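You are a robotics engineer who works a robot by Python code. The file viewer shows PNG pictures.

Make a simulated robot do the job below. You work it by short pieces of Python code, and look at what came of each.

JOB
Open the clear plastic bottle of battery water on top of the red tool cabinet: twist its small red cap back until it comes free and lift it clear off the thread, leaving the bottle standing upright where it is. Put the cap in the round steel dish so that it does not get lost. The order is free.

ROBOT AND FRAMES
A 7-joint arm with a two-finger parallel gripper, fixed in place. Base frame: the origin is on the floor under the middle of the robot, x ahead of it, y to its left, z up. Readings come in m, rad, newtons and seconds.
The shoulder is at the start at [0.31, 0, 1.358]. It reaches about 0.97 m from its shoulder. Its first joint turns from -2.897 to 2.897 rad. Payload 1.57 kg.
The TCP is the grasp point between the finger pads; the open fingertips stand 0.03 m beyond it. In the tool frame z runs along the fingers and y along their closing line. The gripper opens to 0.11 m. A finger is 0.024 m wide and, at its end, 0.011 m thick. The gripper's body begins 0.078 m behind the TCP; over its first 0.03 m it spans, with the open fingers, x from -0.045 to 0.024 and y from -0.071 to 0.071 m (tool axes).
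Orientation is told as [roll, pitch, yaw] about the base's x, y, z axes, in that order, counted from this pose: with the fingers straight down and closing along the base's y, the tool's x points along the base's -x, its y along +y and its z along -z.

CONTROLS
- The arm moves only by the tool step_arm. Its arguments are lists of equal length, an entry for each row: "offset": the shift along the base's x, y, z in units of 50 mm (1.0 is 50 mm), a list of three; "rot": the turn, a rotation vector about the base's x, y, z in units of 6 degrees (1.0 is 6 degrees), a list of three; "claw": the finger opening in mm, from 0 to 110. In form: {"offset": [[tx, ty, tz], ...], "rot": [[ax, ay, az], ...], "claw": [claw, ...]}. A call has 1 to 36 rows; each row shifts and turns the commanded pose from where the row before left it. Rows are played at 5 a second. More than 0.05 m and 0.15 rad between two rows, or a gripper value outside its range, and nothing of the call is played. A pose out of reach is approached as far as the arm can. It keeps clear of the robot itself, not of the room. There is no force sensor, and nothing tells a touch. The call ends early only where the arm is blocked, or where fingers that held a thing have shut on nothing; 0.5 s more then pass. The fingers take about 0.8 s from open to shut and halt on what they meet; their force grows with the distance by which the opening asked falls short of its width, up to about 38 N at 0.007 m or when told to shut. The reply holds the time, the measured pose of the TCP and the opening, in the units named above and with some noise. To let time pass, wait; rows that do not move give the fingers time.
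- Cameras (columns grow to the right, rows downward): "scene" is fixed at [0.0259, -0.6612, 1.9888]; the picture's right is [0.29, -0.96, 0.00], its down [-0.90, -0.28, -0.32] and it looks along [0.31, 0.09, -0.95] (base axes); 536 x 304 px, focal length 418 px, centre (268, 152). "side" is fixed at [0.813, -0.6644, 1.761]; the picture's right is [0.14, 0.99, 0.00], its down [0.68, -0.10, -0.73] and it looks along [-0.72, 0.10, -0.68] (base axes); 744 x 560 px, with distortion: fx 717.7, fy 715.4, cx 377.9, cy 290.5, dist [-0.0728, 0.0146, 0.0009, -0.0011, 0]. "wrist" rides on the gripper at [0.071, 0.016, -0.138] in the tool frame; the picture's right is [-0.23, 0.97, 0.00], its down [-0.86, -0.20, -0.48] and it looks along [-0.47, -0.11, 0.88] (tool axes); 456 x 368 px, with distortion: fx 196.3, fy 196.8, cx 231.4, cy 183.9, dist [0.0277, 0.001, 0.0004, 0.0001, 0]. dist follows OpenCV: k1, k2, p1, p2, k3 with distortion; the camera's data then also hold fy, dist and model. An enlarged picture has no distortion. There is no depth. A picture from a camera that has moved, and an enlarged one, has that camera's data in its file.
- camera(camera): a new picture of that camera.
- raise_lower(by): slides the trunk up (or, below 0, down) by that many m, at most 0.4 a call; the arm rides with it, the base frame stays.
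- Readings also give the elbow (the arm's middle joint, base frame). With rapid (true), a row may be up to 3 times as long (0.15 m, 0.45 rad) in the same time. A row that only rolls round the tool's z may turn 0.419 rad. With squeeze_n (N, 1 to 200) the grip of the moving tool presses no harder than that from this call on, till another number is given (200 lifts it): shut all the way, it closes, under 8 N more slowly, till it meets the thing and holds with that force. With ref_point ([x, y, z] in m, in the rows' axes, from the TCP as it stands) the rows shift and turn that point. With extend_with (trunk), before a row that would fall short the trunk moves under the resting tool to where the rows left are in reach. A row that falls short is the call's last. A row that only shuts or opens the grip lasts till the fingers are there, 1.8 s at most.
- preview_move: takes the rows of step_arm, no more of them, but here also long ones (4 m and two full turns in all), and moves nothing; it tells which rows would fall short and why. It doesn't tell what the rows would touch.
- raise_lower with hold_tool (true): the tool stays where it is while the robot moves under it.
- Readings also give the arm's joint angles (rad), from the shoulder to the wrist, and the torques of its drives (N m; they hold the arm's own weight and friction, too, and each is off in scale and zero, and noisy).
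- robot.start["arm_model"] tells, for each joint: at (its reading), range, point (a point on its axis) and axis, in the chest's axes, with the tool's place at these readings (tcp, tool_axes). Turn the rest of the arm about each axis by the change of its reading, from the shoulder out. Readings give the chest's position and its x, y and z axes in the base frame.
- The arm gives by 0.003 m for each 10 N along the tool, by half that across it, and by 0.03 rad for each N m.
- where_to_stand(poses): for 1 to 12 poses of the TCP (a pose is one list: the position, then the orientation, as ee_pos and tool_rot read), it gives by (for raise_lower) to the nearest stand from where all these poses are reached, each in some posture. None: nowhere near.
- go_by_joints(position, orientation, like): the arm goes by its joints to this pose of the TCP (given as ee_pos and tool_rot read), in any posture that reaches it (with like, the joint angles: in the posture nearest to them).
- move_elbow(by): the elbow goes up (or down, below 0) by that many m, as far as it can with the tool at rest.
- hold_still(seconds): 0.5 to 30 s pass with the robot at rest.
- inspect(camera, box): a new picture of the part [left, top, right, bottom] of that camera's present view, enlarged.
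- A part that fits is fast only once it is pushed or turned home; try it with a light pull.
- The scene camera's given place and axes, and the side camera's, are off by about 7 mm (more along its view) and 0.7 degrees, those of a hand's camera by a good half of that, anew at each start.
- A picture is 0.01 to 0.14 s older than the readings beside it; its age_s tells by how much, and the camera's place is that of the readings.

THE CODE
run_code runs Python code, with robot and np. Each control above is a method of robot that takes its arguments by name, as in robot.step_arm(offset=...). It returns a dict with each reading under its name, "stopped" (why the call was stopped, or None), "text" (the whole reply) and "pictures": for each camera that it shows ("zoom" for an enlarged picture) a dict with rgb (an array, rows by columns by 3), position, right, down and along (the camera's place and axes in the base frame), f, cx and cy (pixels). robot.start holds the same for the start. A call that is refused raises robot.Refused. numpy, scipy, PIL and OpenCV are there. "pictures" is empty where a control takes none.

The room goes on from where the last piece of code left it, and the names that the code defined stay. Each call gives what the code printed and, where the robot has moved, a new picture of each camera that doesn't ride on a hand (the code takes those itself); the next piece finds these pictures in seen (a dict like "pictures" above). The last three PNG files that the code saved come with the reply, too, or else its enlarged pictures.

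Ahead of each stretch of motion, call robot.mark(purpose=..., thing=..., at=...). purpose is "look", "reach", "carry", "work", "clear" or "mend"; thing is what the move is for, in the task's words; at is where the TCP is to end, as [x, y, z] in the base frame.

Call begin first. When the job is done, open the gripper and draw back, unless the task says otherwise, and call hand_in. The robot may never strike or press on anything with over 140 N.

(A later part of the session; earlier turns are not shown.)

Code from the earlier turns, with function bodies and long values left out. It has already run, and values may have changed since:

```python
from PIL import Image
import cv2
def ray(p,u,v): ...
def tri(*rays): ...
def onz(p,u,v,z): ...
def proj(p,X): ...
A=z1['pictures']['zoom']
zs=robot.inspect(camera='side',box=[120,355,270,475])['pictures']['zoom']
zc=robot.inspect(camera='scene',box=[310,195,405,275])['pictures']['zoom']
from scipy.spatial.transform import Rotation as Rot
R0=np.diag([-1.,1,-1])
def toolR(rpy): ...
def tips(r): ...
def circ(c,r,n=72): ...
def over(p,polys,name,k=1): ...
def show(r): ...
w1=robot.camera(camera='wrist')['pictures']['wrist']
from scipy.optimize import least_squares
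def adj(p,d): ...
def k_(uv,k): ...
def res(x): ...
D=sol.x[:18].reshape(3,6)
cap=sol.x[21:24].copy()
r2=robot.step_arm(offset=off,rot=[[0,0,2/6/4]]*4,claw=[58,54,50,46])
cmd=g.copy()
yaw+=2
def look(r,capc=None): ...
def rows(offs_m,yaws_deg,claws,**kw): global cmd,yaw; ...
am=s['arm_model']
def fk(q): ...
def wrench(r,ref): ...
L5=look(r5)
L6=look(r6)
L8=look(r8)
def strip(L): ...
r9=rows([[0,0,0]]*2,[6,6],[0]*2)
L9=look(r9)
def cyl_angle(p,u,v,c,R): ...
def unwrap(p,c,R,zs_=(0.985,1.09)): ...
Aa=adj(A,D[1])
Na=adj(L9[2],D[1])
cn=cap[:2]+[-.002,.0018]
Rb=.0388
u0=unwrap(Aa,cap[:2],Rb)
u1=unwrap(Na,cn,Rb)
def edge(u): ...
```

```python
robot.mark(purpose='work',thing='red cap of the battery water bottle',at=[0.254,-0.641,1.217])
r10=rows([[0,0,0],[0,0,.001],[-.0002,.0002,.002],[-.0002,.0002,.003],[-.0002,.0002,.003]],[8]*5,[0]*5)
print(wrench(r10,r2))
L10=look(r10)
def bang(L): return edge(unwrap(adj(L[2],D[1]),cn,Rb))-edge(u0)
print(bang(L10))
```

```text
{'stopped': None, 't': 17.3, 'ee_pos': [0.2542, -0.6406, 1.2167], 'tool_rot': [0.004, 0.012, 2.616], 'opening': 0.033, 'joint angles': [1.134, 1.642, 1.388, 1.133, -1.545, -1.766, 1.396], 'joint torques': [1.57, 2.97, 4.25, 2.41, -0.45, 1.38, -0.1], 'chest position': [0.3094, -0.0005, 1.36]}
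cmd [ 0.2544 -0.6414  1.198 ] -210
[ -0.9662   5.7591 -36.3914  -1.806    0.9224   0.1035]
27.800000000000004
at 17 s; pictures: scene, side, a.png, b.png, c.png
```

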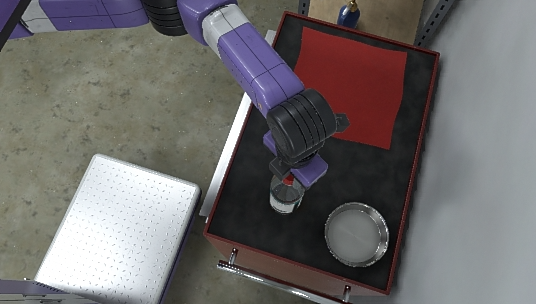

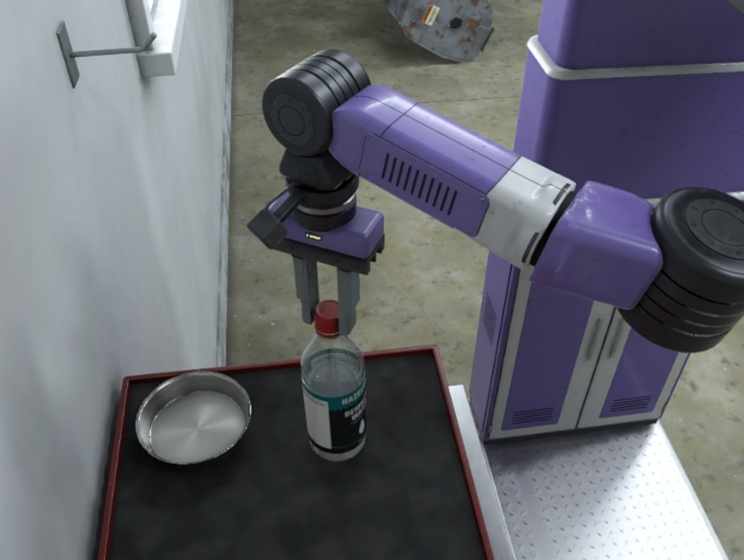

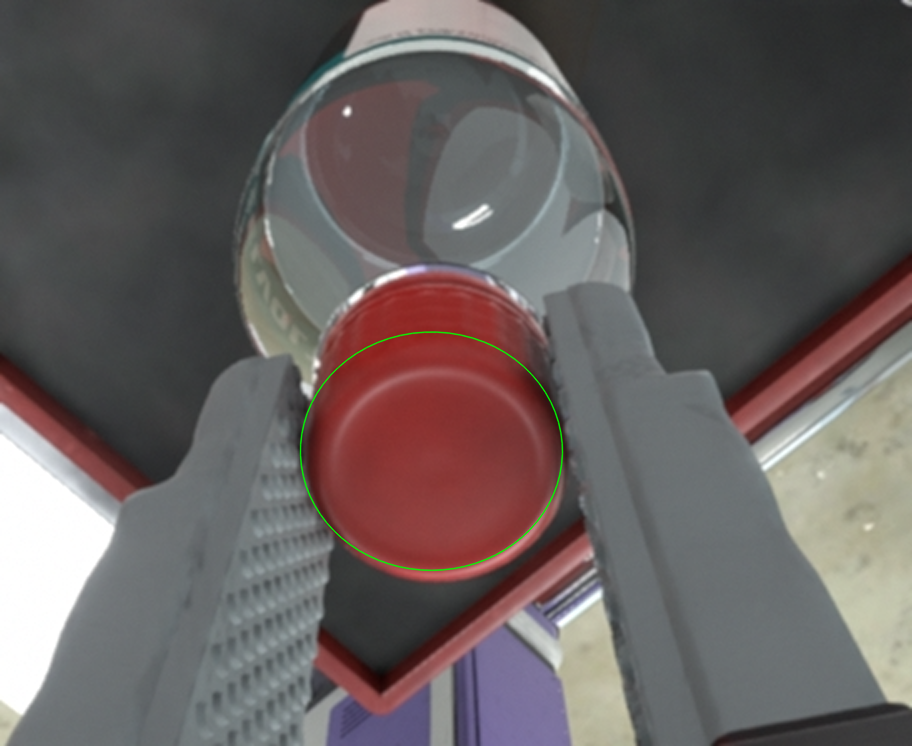

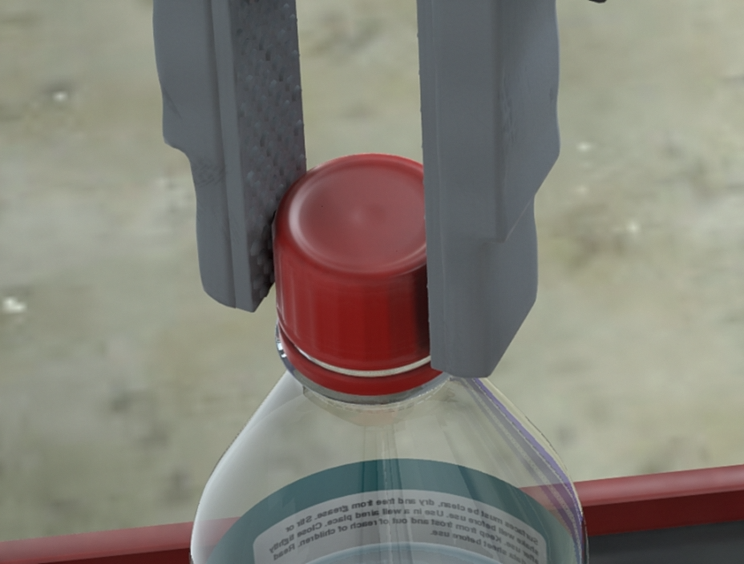

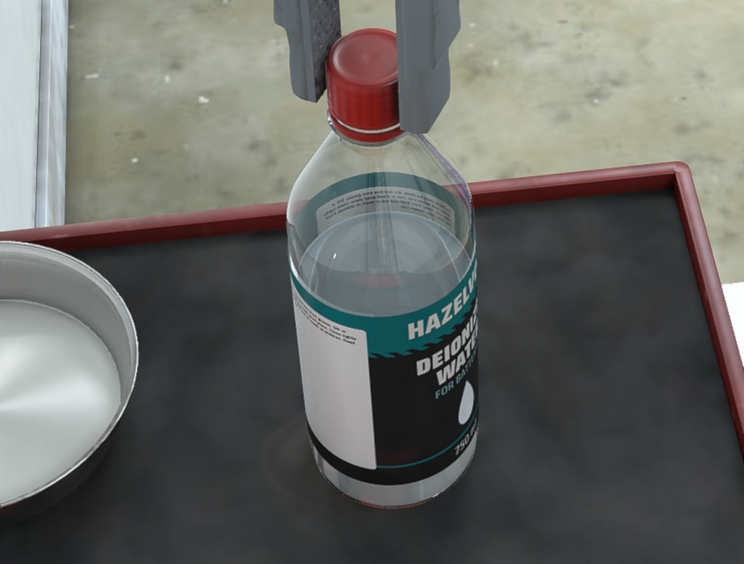

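```python
robot.mark(purpose='work',thing='red cap of the battery water bottle',at=[0.2535,-0.6415,1.219])
def refp(): return [0.0007*np.cos(np.radians(yaw)),0.0007*np.sin(np.radians(yaw)),0]
n=29
o=[[0,0,.0022]]*4+[[0,0,.00016]]*(n-4)
print(robot.preview_move(offset=(np.array(o)/.05).tolist(),rot=[[0,0,8.5/6]]*n,claw=[0]*n)['text'])
r11=rows(o,[8.5]*n,[0]*n,ref_point=refp())
print(wrench(r11,r2))
L11=look(r11);print(bang(L11))
```

```text
every row is in reach
{'stopped': None, 't': 23.5, 'ee_pos': [0.2532, -0.6406, 1.2184], 'tool_rot': [-0.003, -0.001, 0.635], 'opening': 0.033, 'joint angles': [1.14, 1.641, 1.367, 1.124, -1.543, -1.785, -2.902], 'joint torques': [0.83, 15.97, -2.13, 2.27, 0.09, 0.75, -0.07], 'chest position': [0.3103, -0.0013, 1.3575]}
cmd [ 0.2544 -0.6414  1.2108] 36.5
[  0.079    4.916  -13.6202  -1.3986   0.4144   0.0954]
28.200000000000003
at 23 s; pictures: scene, side, a.png, b.png, c.png
```

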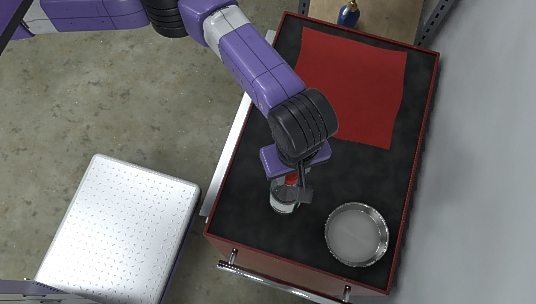

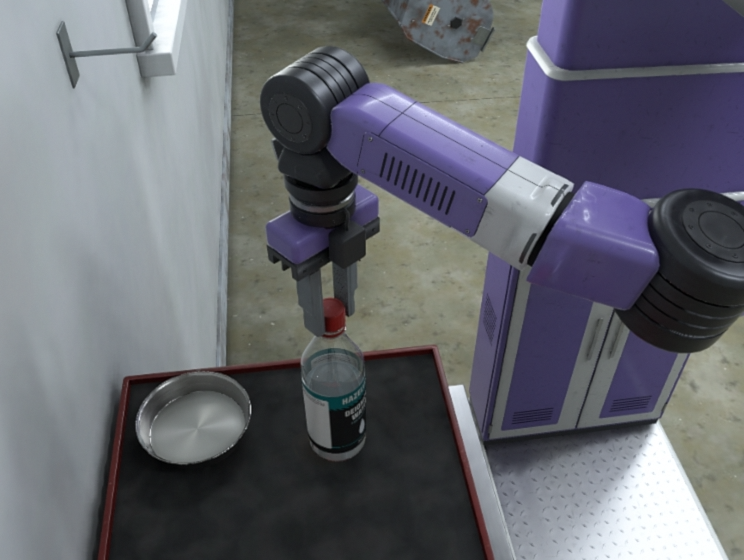

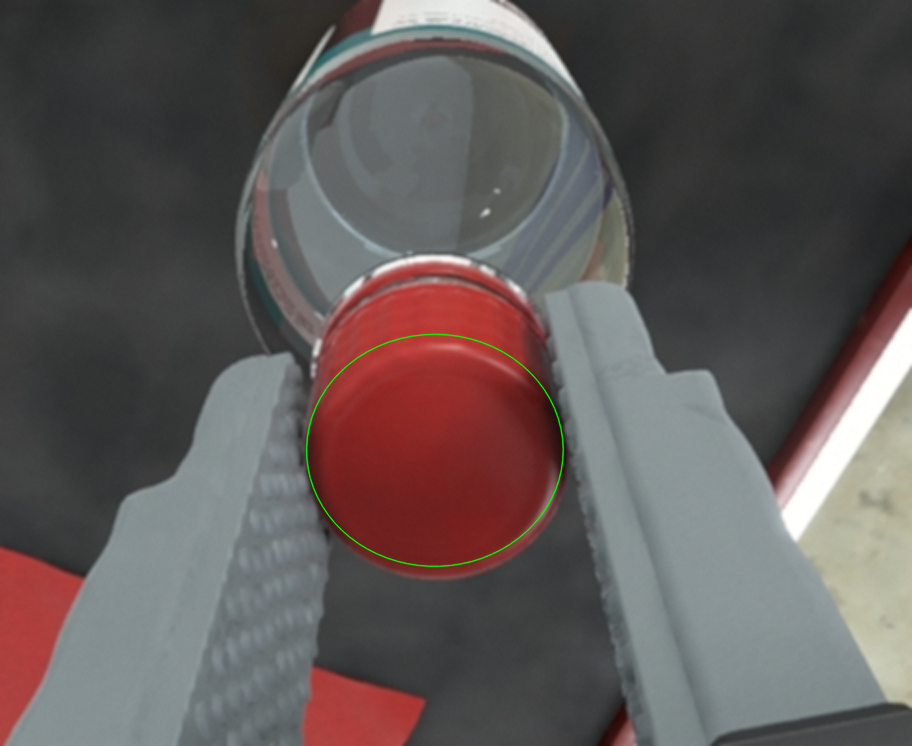

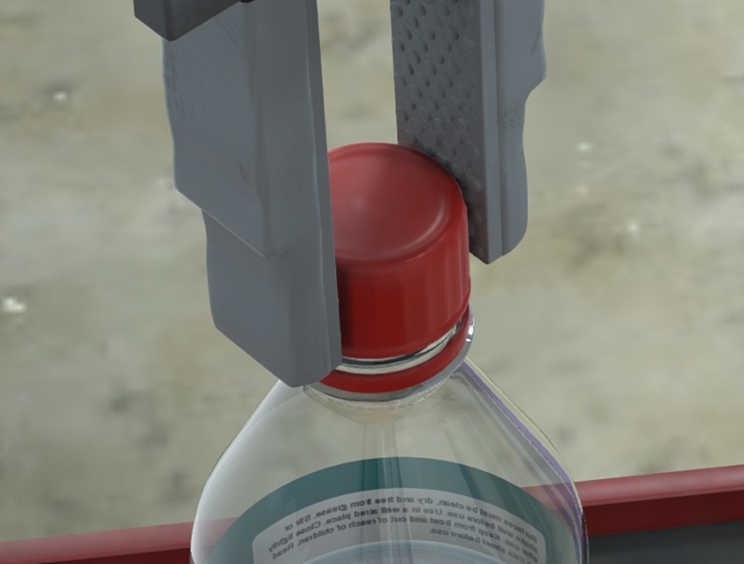

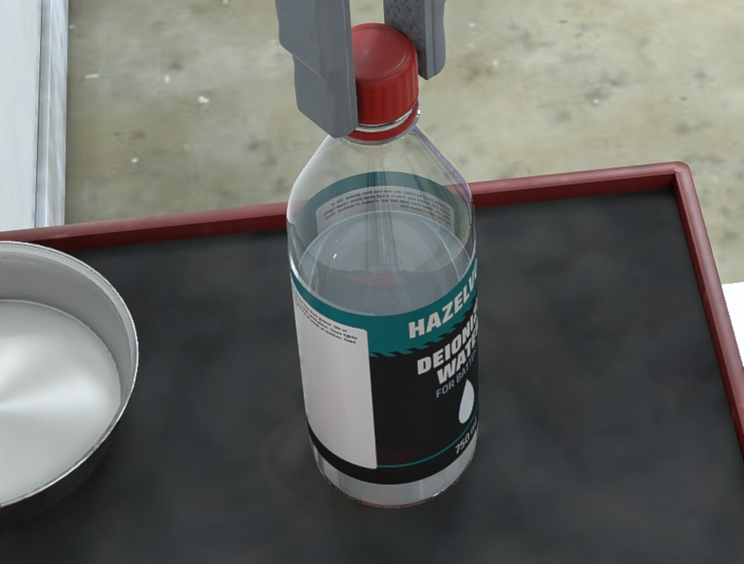

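```python
cmd[:2]+=0.0007*(np.array([np.cos(np.radians(150)),np.sin(np.radians(150))])-np.array([np.cos(np.radians(yaw)),np.sin(np.radians(yaw))]))
robot.mark(purpose='work',thing='red cap of the battery water bottle',at=[0.2532,-0.6412,1.2225])
r12=rows([[0,0,.004],[0,0,.004],[0,0,.0035]],[3,0,0],[0]*3)
print(wrench(r12,r2))
L12=look(r12);print(bang(L12))
```

```text
{'stopped': None, 't': 24.4, 'ee_pos': [0.2531, -0.642, 1.2254], 'tool_rot': [0.004, -0.003, 0.687], 'opening': 0.033, 'joint angles': [1.143, 1.665, 1.386, 1.107, -1.576, -1.78, -2.946], 'joint torques': [0.18, 23.71, -5.65, 1.97, 0.25, 0.28, 0.04], 'chest position': [0.3103, -0.0016, 1.3567]}
cmd [ 0.2532 -0.6415  1.2223] 39.5
[ 0.9334  2.801   0.08   -0.6382  0.1648 -0.0089]
28.400000000000006
at 24 s; pictures: scene, side, a.png, b.png, c.png
```

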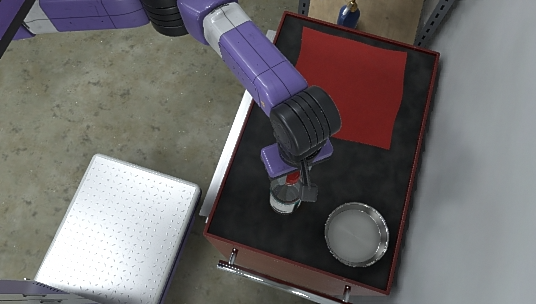

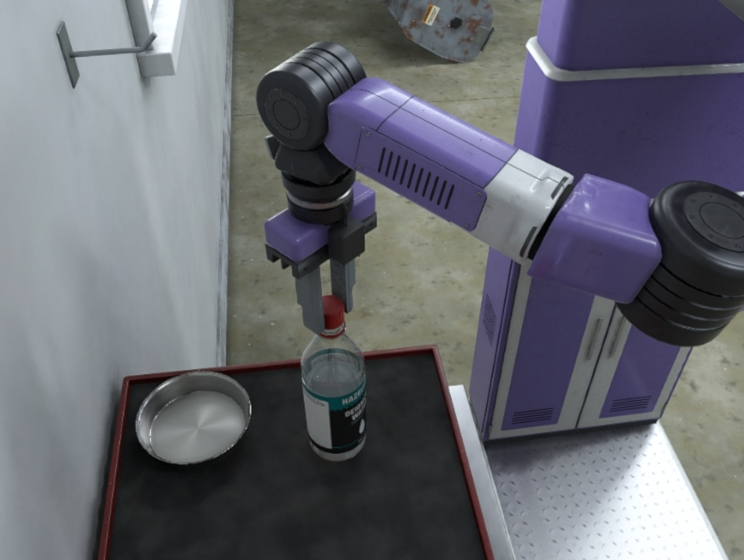

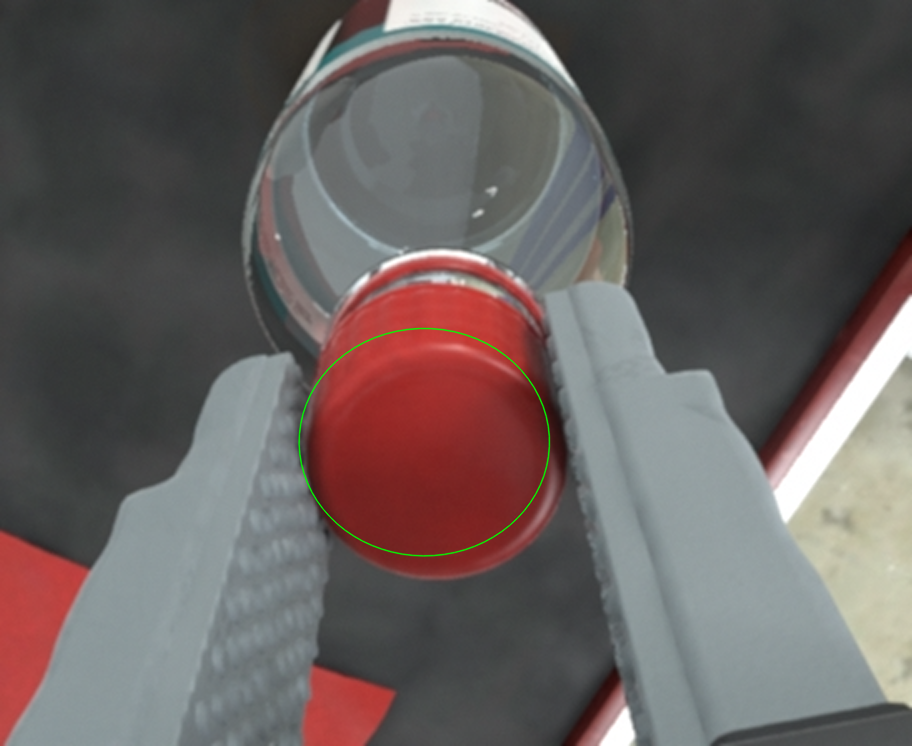

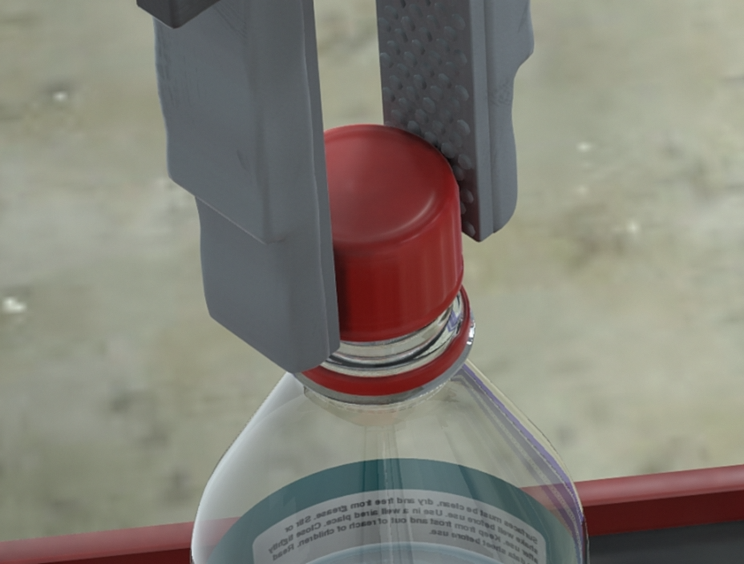

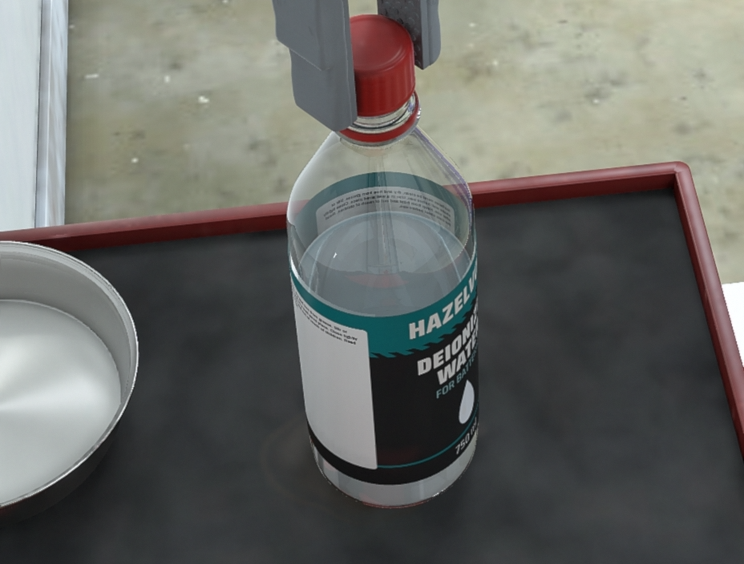

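```python
zsa=adj(zs,D[1]);zca=adj(zc,D[0]);w1a=adj(w1,D[2])
rim=[(zsa,[(97,335),(635,255),(410,76),(320,508),(200,147),(520,445),(160,458),(570,123)]),(zca,[(144,145),(387,160),(257,28),(272,274)])]
def fr(x): return [np.linalg.norm(onz(p,u,v,x[2])[:2]-x[:2])-x[3] for p,l in rim for u,v in l]
f=least_squares(fr,[.217,-.827,1.0,.08]);print('rim',f.x,f.fun);RIM=f.x
rim=[(zsa,[(163,380),(420,167),(607,305),(250,226),(540,200)]),(zca,[(155,152),(356,160),(250,54),(262,257)])]
f=least_squares(fr,[.217,-.827,.97,.065]);print('floor',f.x,f.fun)
def frames(q):
    T=np.eye(4);ax=[];pt=[]
    for i in range(7):
        a=np.array(am['axis'][i]);p=np.array(am['point'][i])
        ax.append(T[:3,:3]@a);pt.append(T[:3,:3]@p+T[:3,3])
        R=Rot.from_rotvec(a/np.linalg.norm(a)*(q[i]-am['at'][i])).as_matrix()
        M=np.eye(4);M[:3,:3]=R;M[:3,3]=p-R@p;T=T@M
    return np.array(pt),np.array(ax),T[:3,:3]@np.array(am['tcp'])+T[:3,3],T[:3,:3]@np.array(am['tool_axes']).T
def ring(c,a,r,n=24):
    u=np.cross(a,[.3,.5,.81]);u/=np.linalg.norm(u);v=np.cross(a,u);t=np.linspace(0,2*np.pi,n,endpoint=False)
    return c+r*(np.cos(t)[:,None]*u+np.sin(t)[:,None]*v)
def rect(p,R,x0,x1,y0,y1,z):
    c=np.array([[x0,y0,z],[x1,y0,z],[x1,y1,z],[x0,y1,z],[x0,y0,z]])
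    c=np.vstack([np.linspace(c[i],c[i+1],4,endpoint=False) for i in range(4)]);return p+c@R.T
def hand(p,R):
    P=[rect(p,R,-.024,.024,-.06,.06,z) for z in(-.078,-.1,-.125)]
    P+=[rect(p,R,-.046,-.024,-.017,.017,z) for z in(-.088,-.125)]
    P+=[rect(p,R,.06,.10,0,.04,z) for z in(-.128,-.17)]
    P+=[ring(p-R[:,2]*z,R[:,2],.036) for z in(.13,.16,.19)]
    return P
def body(q,ch):
    pt,ax,p,R=frames(q);pt=pt+ch;p=p+ch
    P=hand(p,R)
    P+=[ring(pt[5]+ax[5]*k,ax[5],.04) for k in(-.045,0,.045)]
    P+=[ring(pt[5]-ax[4]*k,ax[4],r) for k,r in((.04,.045),(.07,.045),(.1,.045),(.15,.045),(.2,.045),(.27,.06))]
    return P
sd=adj(robot.camera(camera='side')['pictures']['side'],D[1]);sc=adj(robot.camera(camera='scene')['pictures']['scene'],D[0])
P=body(r12['joint angles'],np.array(r12['chest position']))
over(sd,P,'a.png',2);over(sc,P,'b.png',3)
print(robot.where_to_stand(poses=[[.2167,-.8273,1.0,0,0,0]])['text'])
```

```text
rim [ 0.2173 -0.8269  0.9992  0.0754] [ 0.     -0.0003 -0.0001  0.0001  0.0007  0.0004 -0.0001 -0.0002  0.0001 -0.0005  0.0001 -0.    ]
floor [ 0.2177 -0.8267  0.9701  0.0638] [-0.0001  0.0002 -0.0004  0.0004 -0.0007  0.0007 -0.0003  0.0002 -0.    ]
by: None
at 24 s; pictures: scene, side, a.png, b.png
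```

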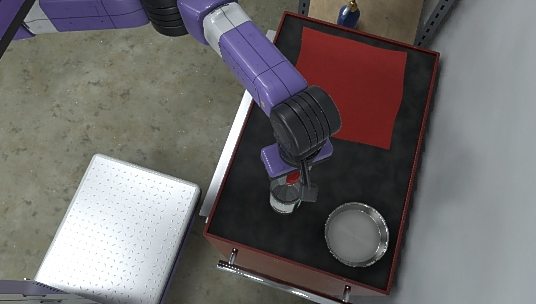

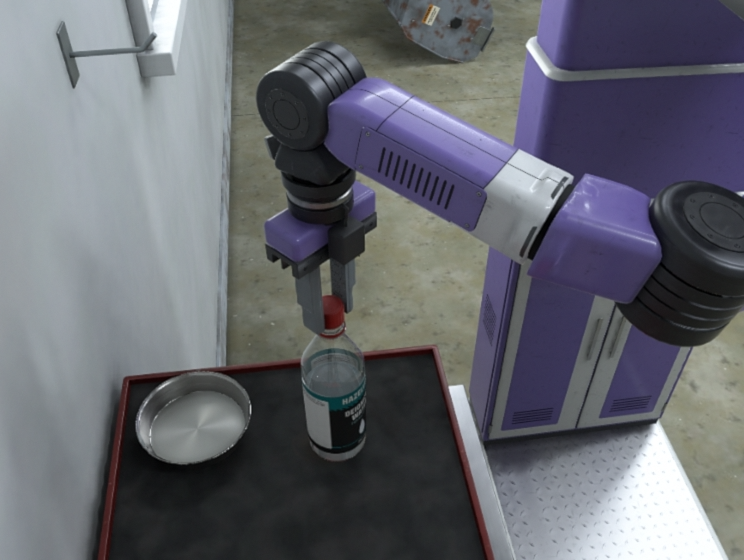

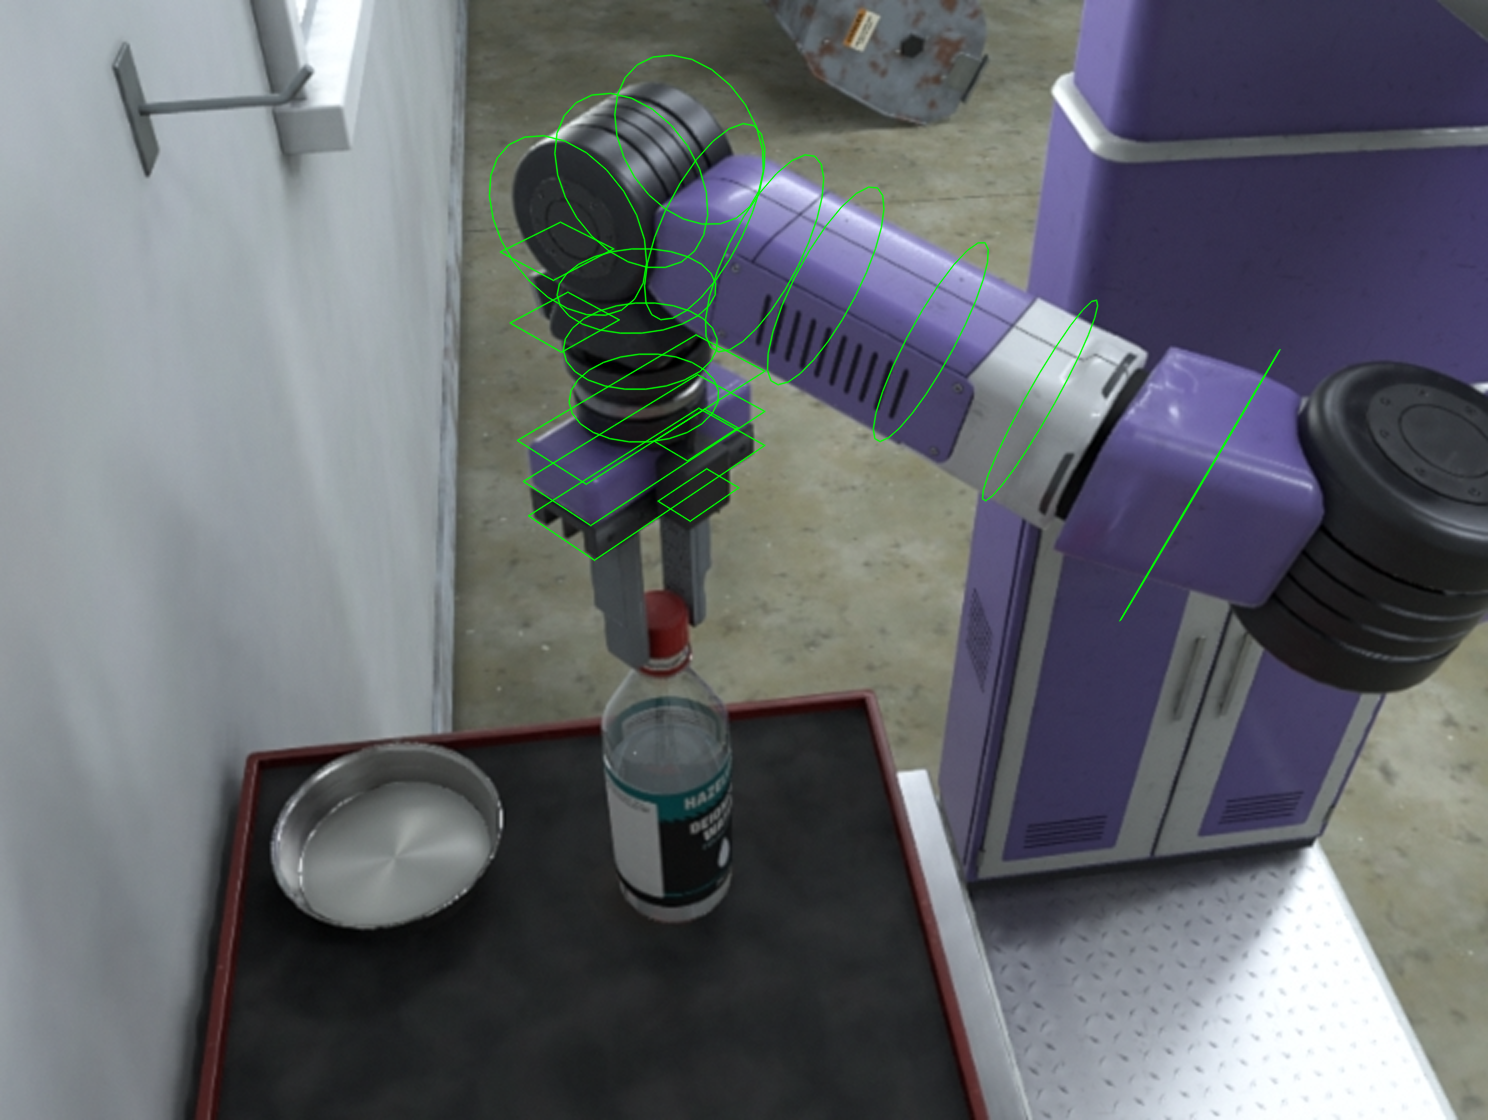

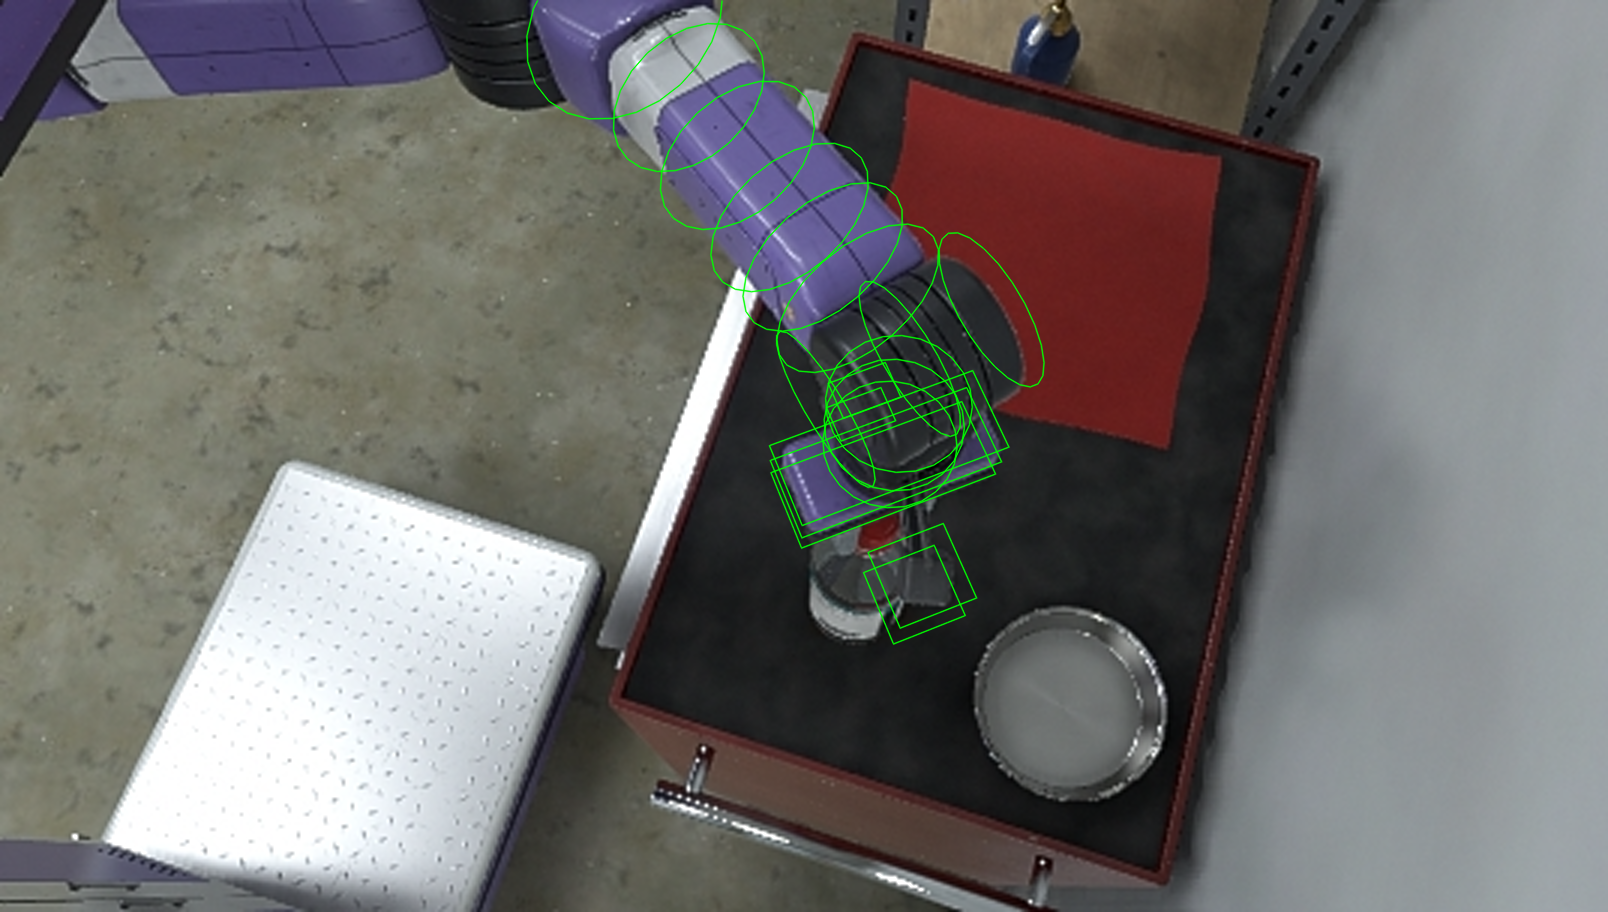

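```python
BC=np.array([0.2536,-0.641]);ZF=0.9665
def sd_bottle(X):
    r=np.linalg.norm(X[:,:2]-BC,axis=1);z=X[:,2];Q=np.stack([r,z],1)
    prof=np.array([[.039,.96],[.039,1.135],[.019,1.175],[.019,1.205],[0,1.205]])
    d=np.full(len(X),9.)
    for a,b in zip(prof[:-1],prof[1:]):
        t=np.clip((Q-a)@(b-a)/((b-a)@(b-a)),0,1);d=np.minimum(d,np.linalg.norm(Q-a-t[:,None]*(b-a),axis=1))
    ins=(z<1.205)&(r<np.interp(z,prof[:4,1],prof[:4,0]));return np.where(ins,-d,d)
def sd_dish(X):
    r=np.linalg.norm(X[:,:2]-RIM[:2],axis=1);Q=np.stack([r,X[:,2]],1);a=np.array([.063,.968]);b=np.array([.073,1.0])
    t=np.clip((Q-a)@(b-a)/((b-a)@(b-a)),0,1);return np.linalg.norm(Q-a-t[:,None]*(b-a),axis=1)
def fingers(p,R,op): return np.vstack([rect(p,R,-.012,.012,-(op/2+.013+(.004 if z<.01 else 0)),op/2+.013+(.004 if z<.01 else 0),z) for z in np.arange(.03,-.08,-.005)])
pt,ax,_,_=frames(r12['joint angles']);L1=np.linalg.norm(pt[3]-pt[1]);L2_=np.linalg.norm(pt[5]-pt[3]);print(L1,L2_)
def pose(cx,cy,az,tilt,yw):
    a=np.radians(az);h=np.array([np.cos(a),np.sin(a),0])  # horizontal direction from the TCP to the wrist
    R=Rot.from_rotvec(np.cross([0,0,1],h)*np.radians(tilt)).as_matrix()@toolR([0,0,np.radians(yw)])
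    cb=np.array([cx,cy,ZF+.0168*np.sin(np.radians(tilt))+.002])
    return cb-R[:,2]*.033,R
def fore(Wp,S,sw):
    d=np.linalg.norm(Wp-S);u=(Wp-S)/d;a=(L1**2-L2_**2+d*d)/(2*d);h=np.sqrt(max(L1**2-a*a,0))
    e1=np.cross([0,0,1],u);e1/=np.linalg.norm(e1);e2=np.cross(u,e1)
    E=S+a*u+h*(np.cos(sw)*e1+np.sin(sw)*e2);return np.linspace(Wp,E,15)
out=[]
for dz in(0,-.12):
  S=np.array([.3103,-.001,1.358+dz])
  for az in list(range(10,60,5))+list(range(110,165,5)):
    best=None
    for dx in(-.03,-.02,-.01,0,.01,.02,.03):
      for dy in(0,.01,.02,.03):
        if np.hypot(dx,dy)>.033: continue
        for tilt in range(25,62):
            p,R=pose(RIM[0]+dx,RIM[1]+dy,az,tilt,0);Wp=p-R[:,2]*.243
            if np.linalg.norm(Wp-S)<=.712:break
        else: continue
        cf=min(sd_bottle(fore(Wp,S,sw)).min() for sw in(0,.7,1.4))-.047
        for dyw in(-20,0,20):
            yw=(az if az<90 else az-180)+dyw
            p,R=pose(RIM[0]+dx,RIM[1]+dy,az,tilt,yw)
            ch=sd_bottle(np.vstack(hand(p,R))).min();cd=sd_dish(np.vstack(hand(p,R)+[fingers(p,R,.044)])).min()
            if cd<.009: continue
            sc_=min(cf,ch)
            if best is None or sc_>best[0]: best=(sc_,dz,az,dx,dy,tilt,yw,cf,ch,cd)
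            out.append((sc_,dz,az,dx,dy,tilt,yw,cf,ch,cd))
    if best: print(np.array(best))
out=np.array(out)
for dz in(0,-.12):
  for tm in(32,35,38,41,44):
    o=out[(out[:,5]<=tm)&(out[:,1]==dz)]
    if len(o): print(tm,o[np.argmax(o[:,0])])
```

```text
0.383537284697287 0.3405488360529324
[ 0.0115  0.     40.     -0.02    0.01   48.     60.      0.0285  0.0115  0.0094]
[ 0.0208  0.     45.     -0.01    0.     46.     65.      0.0261  0.0208  0.0134]
[ 0.0178  0.     50.      0.01    0.     40.     30.      0.0219  0.0178  0.0096]
[ 0.0139  0.     55.      0.02    0.     36.     35.      0.0139  0.0174  0.0102]
[  0.0217   0.     110.      -0.02     0.      36.     -50.       0.0217   0.0347   0.0096]
[  0.0389   0.     115.      -0.02     0.      40.     -45.       0.0394   0.0389   0.0093]
[  0.0277   0.     120.       0.       0.      43.     -60.       0.0393   0.0277   0.0171]
[  0.0292   0.     125.       0.01     0.      51.     -55.       0.0487   0.0292   0.0107]
[ 0.0325 -0.12   35.      0.      0.     52.     35.      0.0577  0.0325  0.0107]
[ 0.029  -0.12   40.      0.      0.     42.     20.      0.0369  0.029   0.0097]
[ 0.0254 -0.12   45.      0.01    0.     37.     25.      0.0254  0.0284  0.011 ]
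[ 0.0179 -0.12   50.      0.02    0.     33.     30.      0.0179  0.0273  0.011 ]
[ 0.0077 -0.12   55.      0.02    0.     31.     35.      0.0077  0.0235  0.0108]
[  0.0092  -0.12   110.      -0.02     0.      31.     -50.       0.0092   0.0387   0.01  ]
[  0.022   -0.12   115.      -0.02     0.      34.     -45.       0.022    0.0439   0.0099]
[  0.0378  -0.12   120.      -0.02     0.      37.     -40.       0.0378   0.0476   0.0098]
[  0.0456  -0.12   125.      -0.01     0.      41.     -55.       0.0463   0.0456   0.01  ]
[  0.0483  -0.12   130.       0.       0.      47.     -50.       0.0525   0.0483   0.0145]
32 [  0.0097   0.     110.      -0.01     0.01    32.     -70.       0.0097   0.0239   0.0112]
35 [  0.023    0.     115.      -0.01     0.01    35.     -65.       0.023    0.0246   0.0104]
38 [  0.023    0.     120.       0.       0.01    38.     -60.       0.0299   0.023    0.0117]
41 [  0.0389   0.     115.      -0.02     0.      40.     -45.       0.0394   0.0389   0.0093]
44 [  0.0389   0.     115.      -0.02     0.      40.     -45.       0.0394   0.0389   0.0093]
32 [  0.0213  -0.12   120.      -0.01     0.01    32.     -60.       0.0213   0.0335   0.0122]
35 [  0.0272  -0.12   125.       0.       0.01    35.     -75.       0.0272   0.0289   0.0112]
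38 [  0.0381  -0.12   125.      -0.01     0.01    36.     -55.       0.0381   0.04     0.0108]
41 [  0.0456  -0.12   125.      -0.01     0.      41.     -55.       0.0463   0.0456   0.01  ]
44 [  0.0456  -0.12   125.      -0.01     0.      41.     -55.       0.0463   0.0456   0.01  ]
at 24 s; pictures: none, as the robot has not moved
```

```python
from scipy.spatial.transform import Slerp
pF,RF=pose(RIM[0]-.01,RIM[1]+.009,125,37,-55);print(pF,Rot.from_matrix(RF@R0).as_euler('xyz'),pF-RF[:,2]*.243)
Rc=toolR([0,0,np.radians(yaw)])
pL=np.array([0.2534,-0.6408,1.256]);pH=pF+[0,0,.20]
poses=[(cmd.copy(),Rc)]+[(np.r_[pL[:2],z],Rc) for z in(1.229,1.238,1.247,1.256)]
n=15;sl=Slerp([0,1],Rot.from_matrix([Rc,RF]))
for i in range(1,n+1):
    t=i/n
    c1_=pL+[0,0,.035];c2_=pH+[0,0,.07]
    p=(1-t)**3*pL+3*t*(1-t)**2*c1_+3*t*t*(1-t)*c2_+t**3*pH
    poses.append((p,sl(t).as_matrix()))
def torows(poses):
    o=[((b[0]-a[0])/.05).tolist() for a,b in zip(poses[:-1],poses[1:])]
    r=[(np.degrees(Rot.from_matrix(b[1]@a[1].T).as_rotvec())/6).tolist() for a,b in zip(poses[:-1],poses[1:])]
    return o,r
S=np.array([.3103,-.001,1.358])
def ik(p,R,q0,S):
    def f(q):
        _,_,t,Rr=frames(q);return np.r_[(t+S-p)*100,Rot.from_matrix(Rr@R.T).as_rotvec()*30,(q-q0)*.1]
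    return least_squares(f,q0).x
def check(poses,q,S):
    for p,R in poses:
        q=ik(p,R,q,S);Wp=p-R[:,2]*.243
        capP=ring(p+R[:,2]*.033,R[:,2],.017)
        print(p,'reach %.3f body %.3f fing %.3f'%(np.linalg.norm(Wp-S),sd_bottle(np.vstack(body(q,S))).min(),sd_bottle(np.vstack([capP,fingers(p,R,.033)])).min()),np.round(q,2))
    return q
q=check(poses,np.array(r12['joint angles']),S)
for dz in np.arange(0,-.21,-.025): print(round(dz,3),sd_bottle(np.vstack(body(q,S+[0,0,dz]))).min())
o,r=torows(poses);print(robot.preview_move(offset=o,rot=r,claw=[0]*len(o))['text'])
```

```text
[ 0.1959 -0.8016  1.005 ] [ 0.     -0.6458 -0.9599] [ 0.112  -0.6818  1.199 ]
[ 0.2532 -0.6415  1.2223] reach 0.652 body 0.095 fing -0.008 [ 1.14  1.66  1.39  1.11 -1.57 -1.77 -2.95]
[ 0.2534 -0.6408  1.229 ] reach 0.652 body 0.102 fing -0.006 [ 1.14  1.67  1.39  1.11 -1.57 -1.78 -2.95]
[ 0.2534 -0.6408  1.238 ] reach 0.654 body 0.111 fing 0.000 [ 1.14  1.68  1.38  1.1  -1.58 -1.79 -2.94]
[ 0.2534 -0.6408  1.247 ] reach 0.656 body 0.120 fing 0.009 [ 1.15  1.69  1.37  1.09 -1.59 -1.8  -2.94]
[ 0.2534 -0.6408  1.256 ] reach 0.658 body 0.129 fing 0.018 [ 1.15  1.7   1.37  1.07 -1.59 -1.81 -2.93]
[ 0.2527 -0.6428  1.2623] reach 0.660 body 0.135 fing 0.024 [ 1.18  1.73  1.39  1.06 -1.57 -1.83 -2.83]
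[ 0.2506 -0.6486  1.2673] reach 0.665 body 0.139 fing 0.028 [ 1.21  1.74  1.41  1.03 -1.55 -1.84 -2.71]
[ 0.2474 -0.6575  1.2709] reach 0.671 body 0.141 fing 0.031 [ 1.25  1.76  1.44  0.98 -1.52 -1.84 -2.59]
[ 0.2433 -0.669   1.2731] reach 0.679 body 0.142 fing 0.033 [ 1.3   1.77  1.47  0.92 -1.49 -1.83 -2.46]
[ 0.2385 -0.6825  1.2739] reach 0.688 body 0.140 fing 0.035 [ 1.35  1.78  1.5   0.84 -1.45 -1.81 -2.32]
[ 0.2332 -0.6974  1.2733] reach 0.697 body 0.137 fing 0.038 [ 1.41  1.79  1.54  0.76 -1.41 -1.79 -2.18]
[ 0.2275 -0.7132  1.2714] reach 0.705 body 0.133 fing 0.046 [ 1.47  1.79  1.58  0.66 -1.37 -1.75 -2.03]
[ 0.2218 -0.7292  1.268 ] reach 0.713 body 0.129 fing 0.057 [ 1.54  1.78  1.61  0.55 -1.34 -1.7  -1.88]
[ 0.2161 -0.745   1.2632] reach 0.720 body 0.124 fing 0.070 [ 1.62  1.76  1.64  0.41 -1.3  -1.65 -1.71]
[ 0.2108 -0.7599  1.2571] reach 0.725 body 0.118 fing 0.083 [ 1.73  1.74  1.67  0.21 -1.27 -1.57 -1.52]
[ 0.206  -0.7734  1.2495] reach 0.728 body 0.111 fing 0.093 [ 1.74  1.73  1.69  0.21 -1.25 -1.51 -1.43]
[ 0.2019 -0.7849  1.2405] reach 0.729 body 0.104 fing 0.103 [ 1.75  1.71  1.71  0.21 -1.24 -1.45 -1.34]
[ 0.1987 -0.7938  1.2301] reach 0.726 body 0.098 fing 0.109 [ 1.75  1.69  1.72  0.21 -1.23 -1.4  -1.26]
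[ 0.1966 -0.7995  1.2182] reach 0.720 body 0.092 fing 0.111 [ 1.66  1.69  1.74  0.41 -1.21 -1.37 -1.27]
[ 0.1959 -0.8016  1.205 ] reach 0.710 body 0.082 fing 0.107 [ 1.58  1.68  1.76  0.59 -1.18 -1.34 -1.28]
0.0 0.08208185318027544
-0.025 0.07050963900333933
-0.05 0.06450661811075196
-0.075 0.060932116936687736
-0.1 0.04999806364789182
-0.125 0.04389134854212076
-0.15 0.040832734901571896
-0.175 0.035179166439819255
-0.2 0.032629238385709636
would fall short: row 15 (row 15: the arm is stretched; short by 0.01 m and 0.052 rad; another posture of the arm reaches the last pose; with extend_with the robot looks for a place from which the rows are in reach)
at 24 s; pictures: scene, side
```

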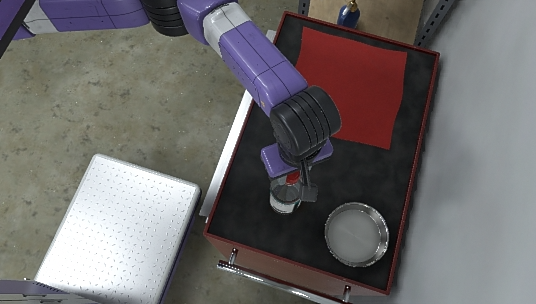

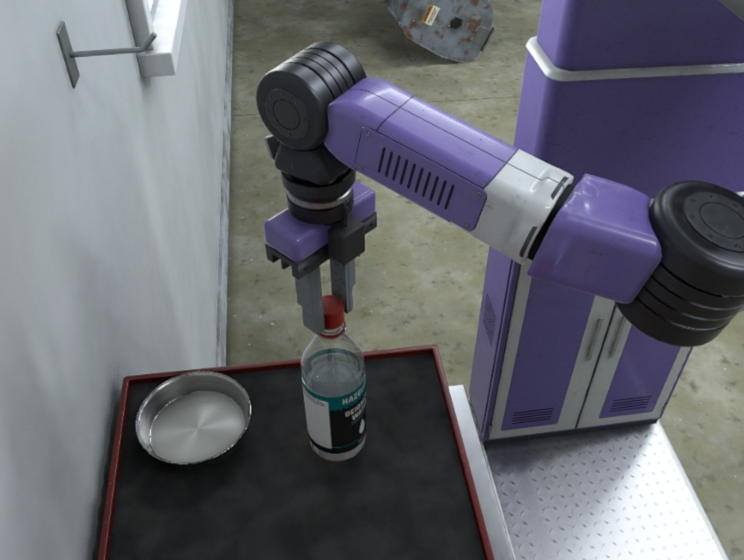

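```python
pL=np.array([0.2534,-0.6408,1.254])
poses=[(cmd.copy(),Rc)]+[(np.r_[pL[:2],z],Rc) for z in(1.229,1.237,1.245,1.254)]
n=13
for i in range(1,n+1):
    t=i/n
    c1_=pL+(pH-pL)*[.15,.15,0]+[0,0,.025];c2_=pH-(pH-pL)*[.35,.35,0]+[0,0,.04]
    p=(1-t)**3*pL+3*t*(1-t)**2*c1_+3*t*t*(1-t)*c2_+t**3*pH
    poses.append((p,sl(t).as_matrix()))
q=check(poses,np.array(r12['joint angles']),S)
o,r=torows(poses);print(np.linalg.norm(r,axis=1).max()*6,robot.preview_move(offset=o,rot=r,claw=[0]*len(o))['text'])
```

```text
[ 0.2532 -0.6415  1.2223] reach 0.652 body 0.095 fing -0.008 [ 1.14  1.66  1.39  1.11 -1.57 -1.77 -2.95]
[ 0.2534 -0.6408  1.229 ] reach 0.652 body 0.102 fing -0.006 [ 1.14  1.67  1.39  1.11 -1.57 -1.78 -2.95]
[ 0.2534 -0.6408  1.237 ] reach 0.654 body 0.110 fing -0.001 [ 1.14  1.68  1.38  1.1  -1.58 -1.79 -2.94]
[ 0.2534 -0.6408  1.245 ] reach 0.655 body 0.118 fing 0.007 [ 1.15  1.69  1.38  1.09 -1.59 -1.8  -2.94]
[ 0.2534 -0.6408  1.254 ] reach 0.657 body 0.127 fing 0.016 [ 1.15  1.7   1.37  1.08 -1.59 -1.81 -2.93]
[ 0.2511 -0.6473  1.2587] reach 0.663 body 0.131 fing 0.020 [ 1.19  1.72  1.4   1.03 -1.56 -1.82 -2.8 ]
[ 0.2481 -0.6556  1.2615] reach 0.670 body 0.133 fing 0.022 [ 1.23  1.74  1.43  0.99 -1.53 -1.83 -2.66]
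[ 0.2446 -0.6655  1.2625] reach 0.676 body 0.133 fing 0.023 [ 1.28  1.75  1.46  0.94 -1.5  -1.82 -2.53]
[ 0.2406 -0.6767  1.2619] reach 0.681 body 0.129 fing 0.023 [ 1.32  1.76  1.5   0.9  -1.46 -1.81 -2.39]
[ 0.2362 -0.689   1.2597] reach 0.687 body 0.124 fing 0.023 [ 1.36  1.77  1.53  0.85 -1.42 -1.78 -2.25]
[ 0.2314 -0.7023  1.2561] reach 0.692 body 0.118 fing 0.027 [ 1.4   1.77  1.57  0.81 -1.38 -1.75 -2.12]
[ 0.2265 -0.7162  1.2513] reach 0.696 body 0.111 fing 0.038 [ 1.44  1.76  1.6   0.77 -1.35 -1.71 -1.99]
[ 0.2213 -0.7305  1.2455] reach 0.700 body 0.103 fing 0.051 [ 1.47  1.76  1.63  0.72 -1.31 -1.66 -1.86]
[ 0.2161 -0.7451  1.2386] reach 0.703 body 0.095 fing 0.062 [ 1.51  1.74  1.66  0.69 -1.28 -1.61 -1.73]
[ 0.2109 -0.7598  1.2311] reach 0.706 body 0.089 fing 0.075 [ 1.53  1.73  1.69  0.66 -1.25 -1.55 -1.61]
[ 0.2057 -0.7742  1.2228] reach 0.708 body 0.084 fing 0.087 [ 1.55  1.72  1.71  0.63 -1.22 -1.48 -1.5 ]
[ 0.2007 -0.7882  1.2141] reach 0.709 body 0.081 fing 0.098 [ 1.57  1.7   1.73  0.61 -1.19 -1.41 -1.39]
[ 0.1959 -0.8016  1.205 ] reach 0.710 body 0.082 fing 0.107 [ 1.58  1.68  1.75  0.59 -1.17 -1.34 -1.28]
7.681541058013625 every row is in reach
at 24 s; pictures: scene, side
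```

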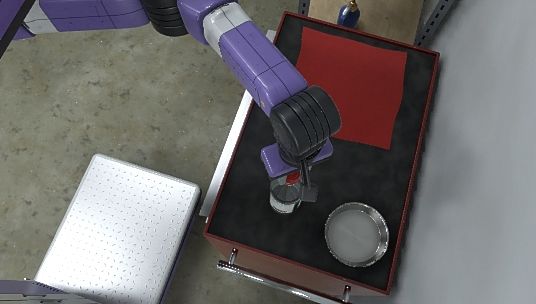

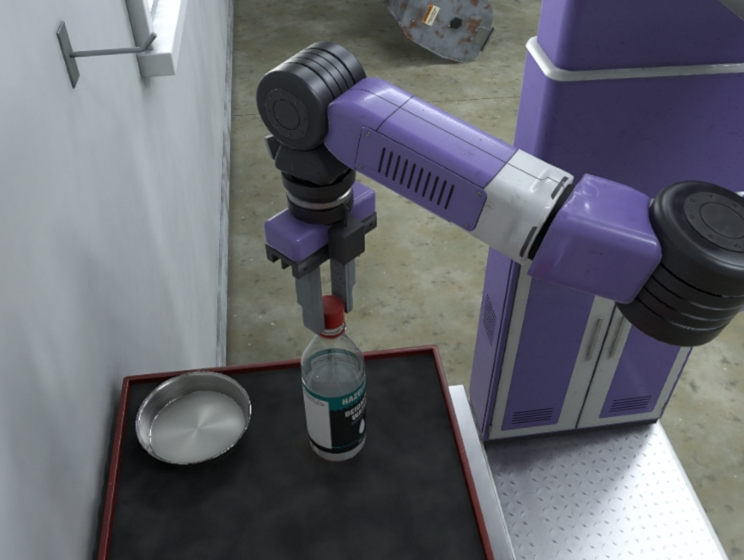

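```python
robot.mark(purpose='carry',thing='red cap to the round steel dish',at=pF.tolist())
r13=robot.step_arm(offset=o,rot=r,claw=[0]*len(o));show(r13);print(r13['elbow'])
cmd=pH.copy()
q=np.array(r13['joint angles']);Sn=np.array(r13['chest position'])
for dz in np.arange(0,-.21,-.025): print(round(dz,3),sd_bottle(np.vstack(body(q,Sn+[0,0,dz]))).min())
w13=adj(robot.camera(camera='wrist')['pictures']['wrist'],D[2])
over(w13,[circ(RIM[:3],RIM[3])],'a.png',2)
sb=robot.inspect(camera='side',box=[260,290,400,480])['pictures']['zoom'];over(sb,[],'b.png');print(bang((0,0,sb)))
```

```text
{'stopped': None, 't': 28.3, 'ee_pos': [0.1939, -0.8028, 1.2079], 'tool_rot': [-0.002, -0.648, -0.958], 'opening': 0.033, 'joint angles': [1.571, 1.686, 1.74, 0.613, -1.155, -1.354, -1.285], 'joint torques': [0.22, 26.8, -2.94, 0.12, 0.92, 0.58, 0.04], 'chest position': [0.311, -0.0011, 1.3577]}
[0.2688, -0.381, 1.3961]
0.0 0.08438658525944112
-0.025 0.07154215531225742
-0.05 0.06515637655580671
-0.075 0.06178257485158941
-0.1 0.051252602531668315
-0.125 0.0446098413273818
-0.15 0.04116706990948083
-0.175 0.03632312226658362
-0.2 0.032593337608710304
28.400000000000006
at 28 s; pictures: scene, side, a.png, b.png
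```

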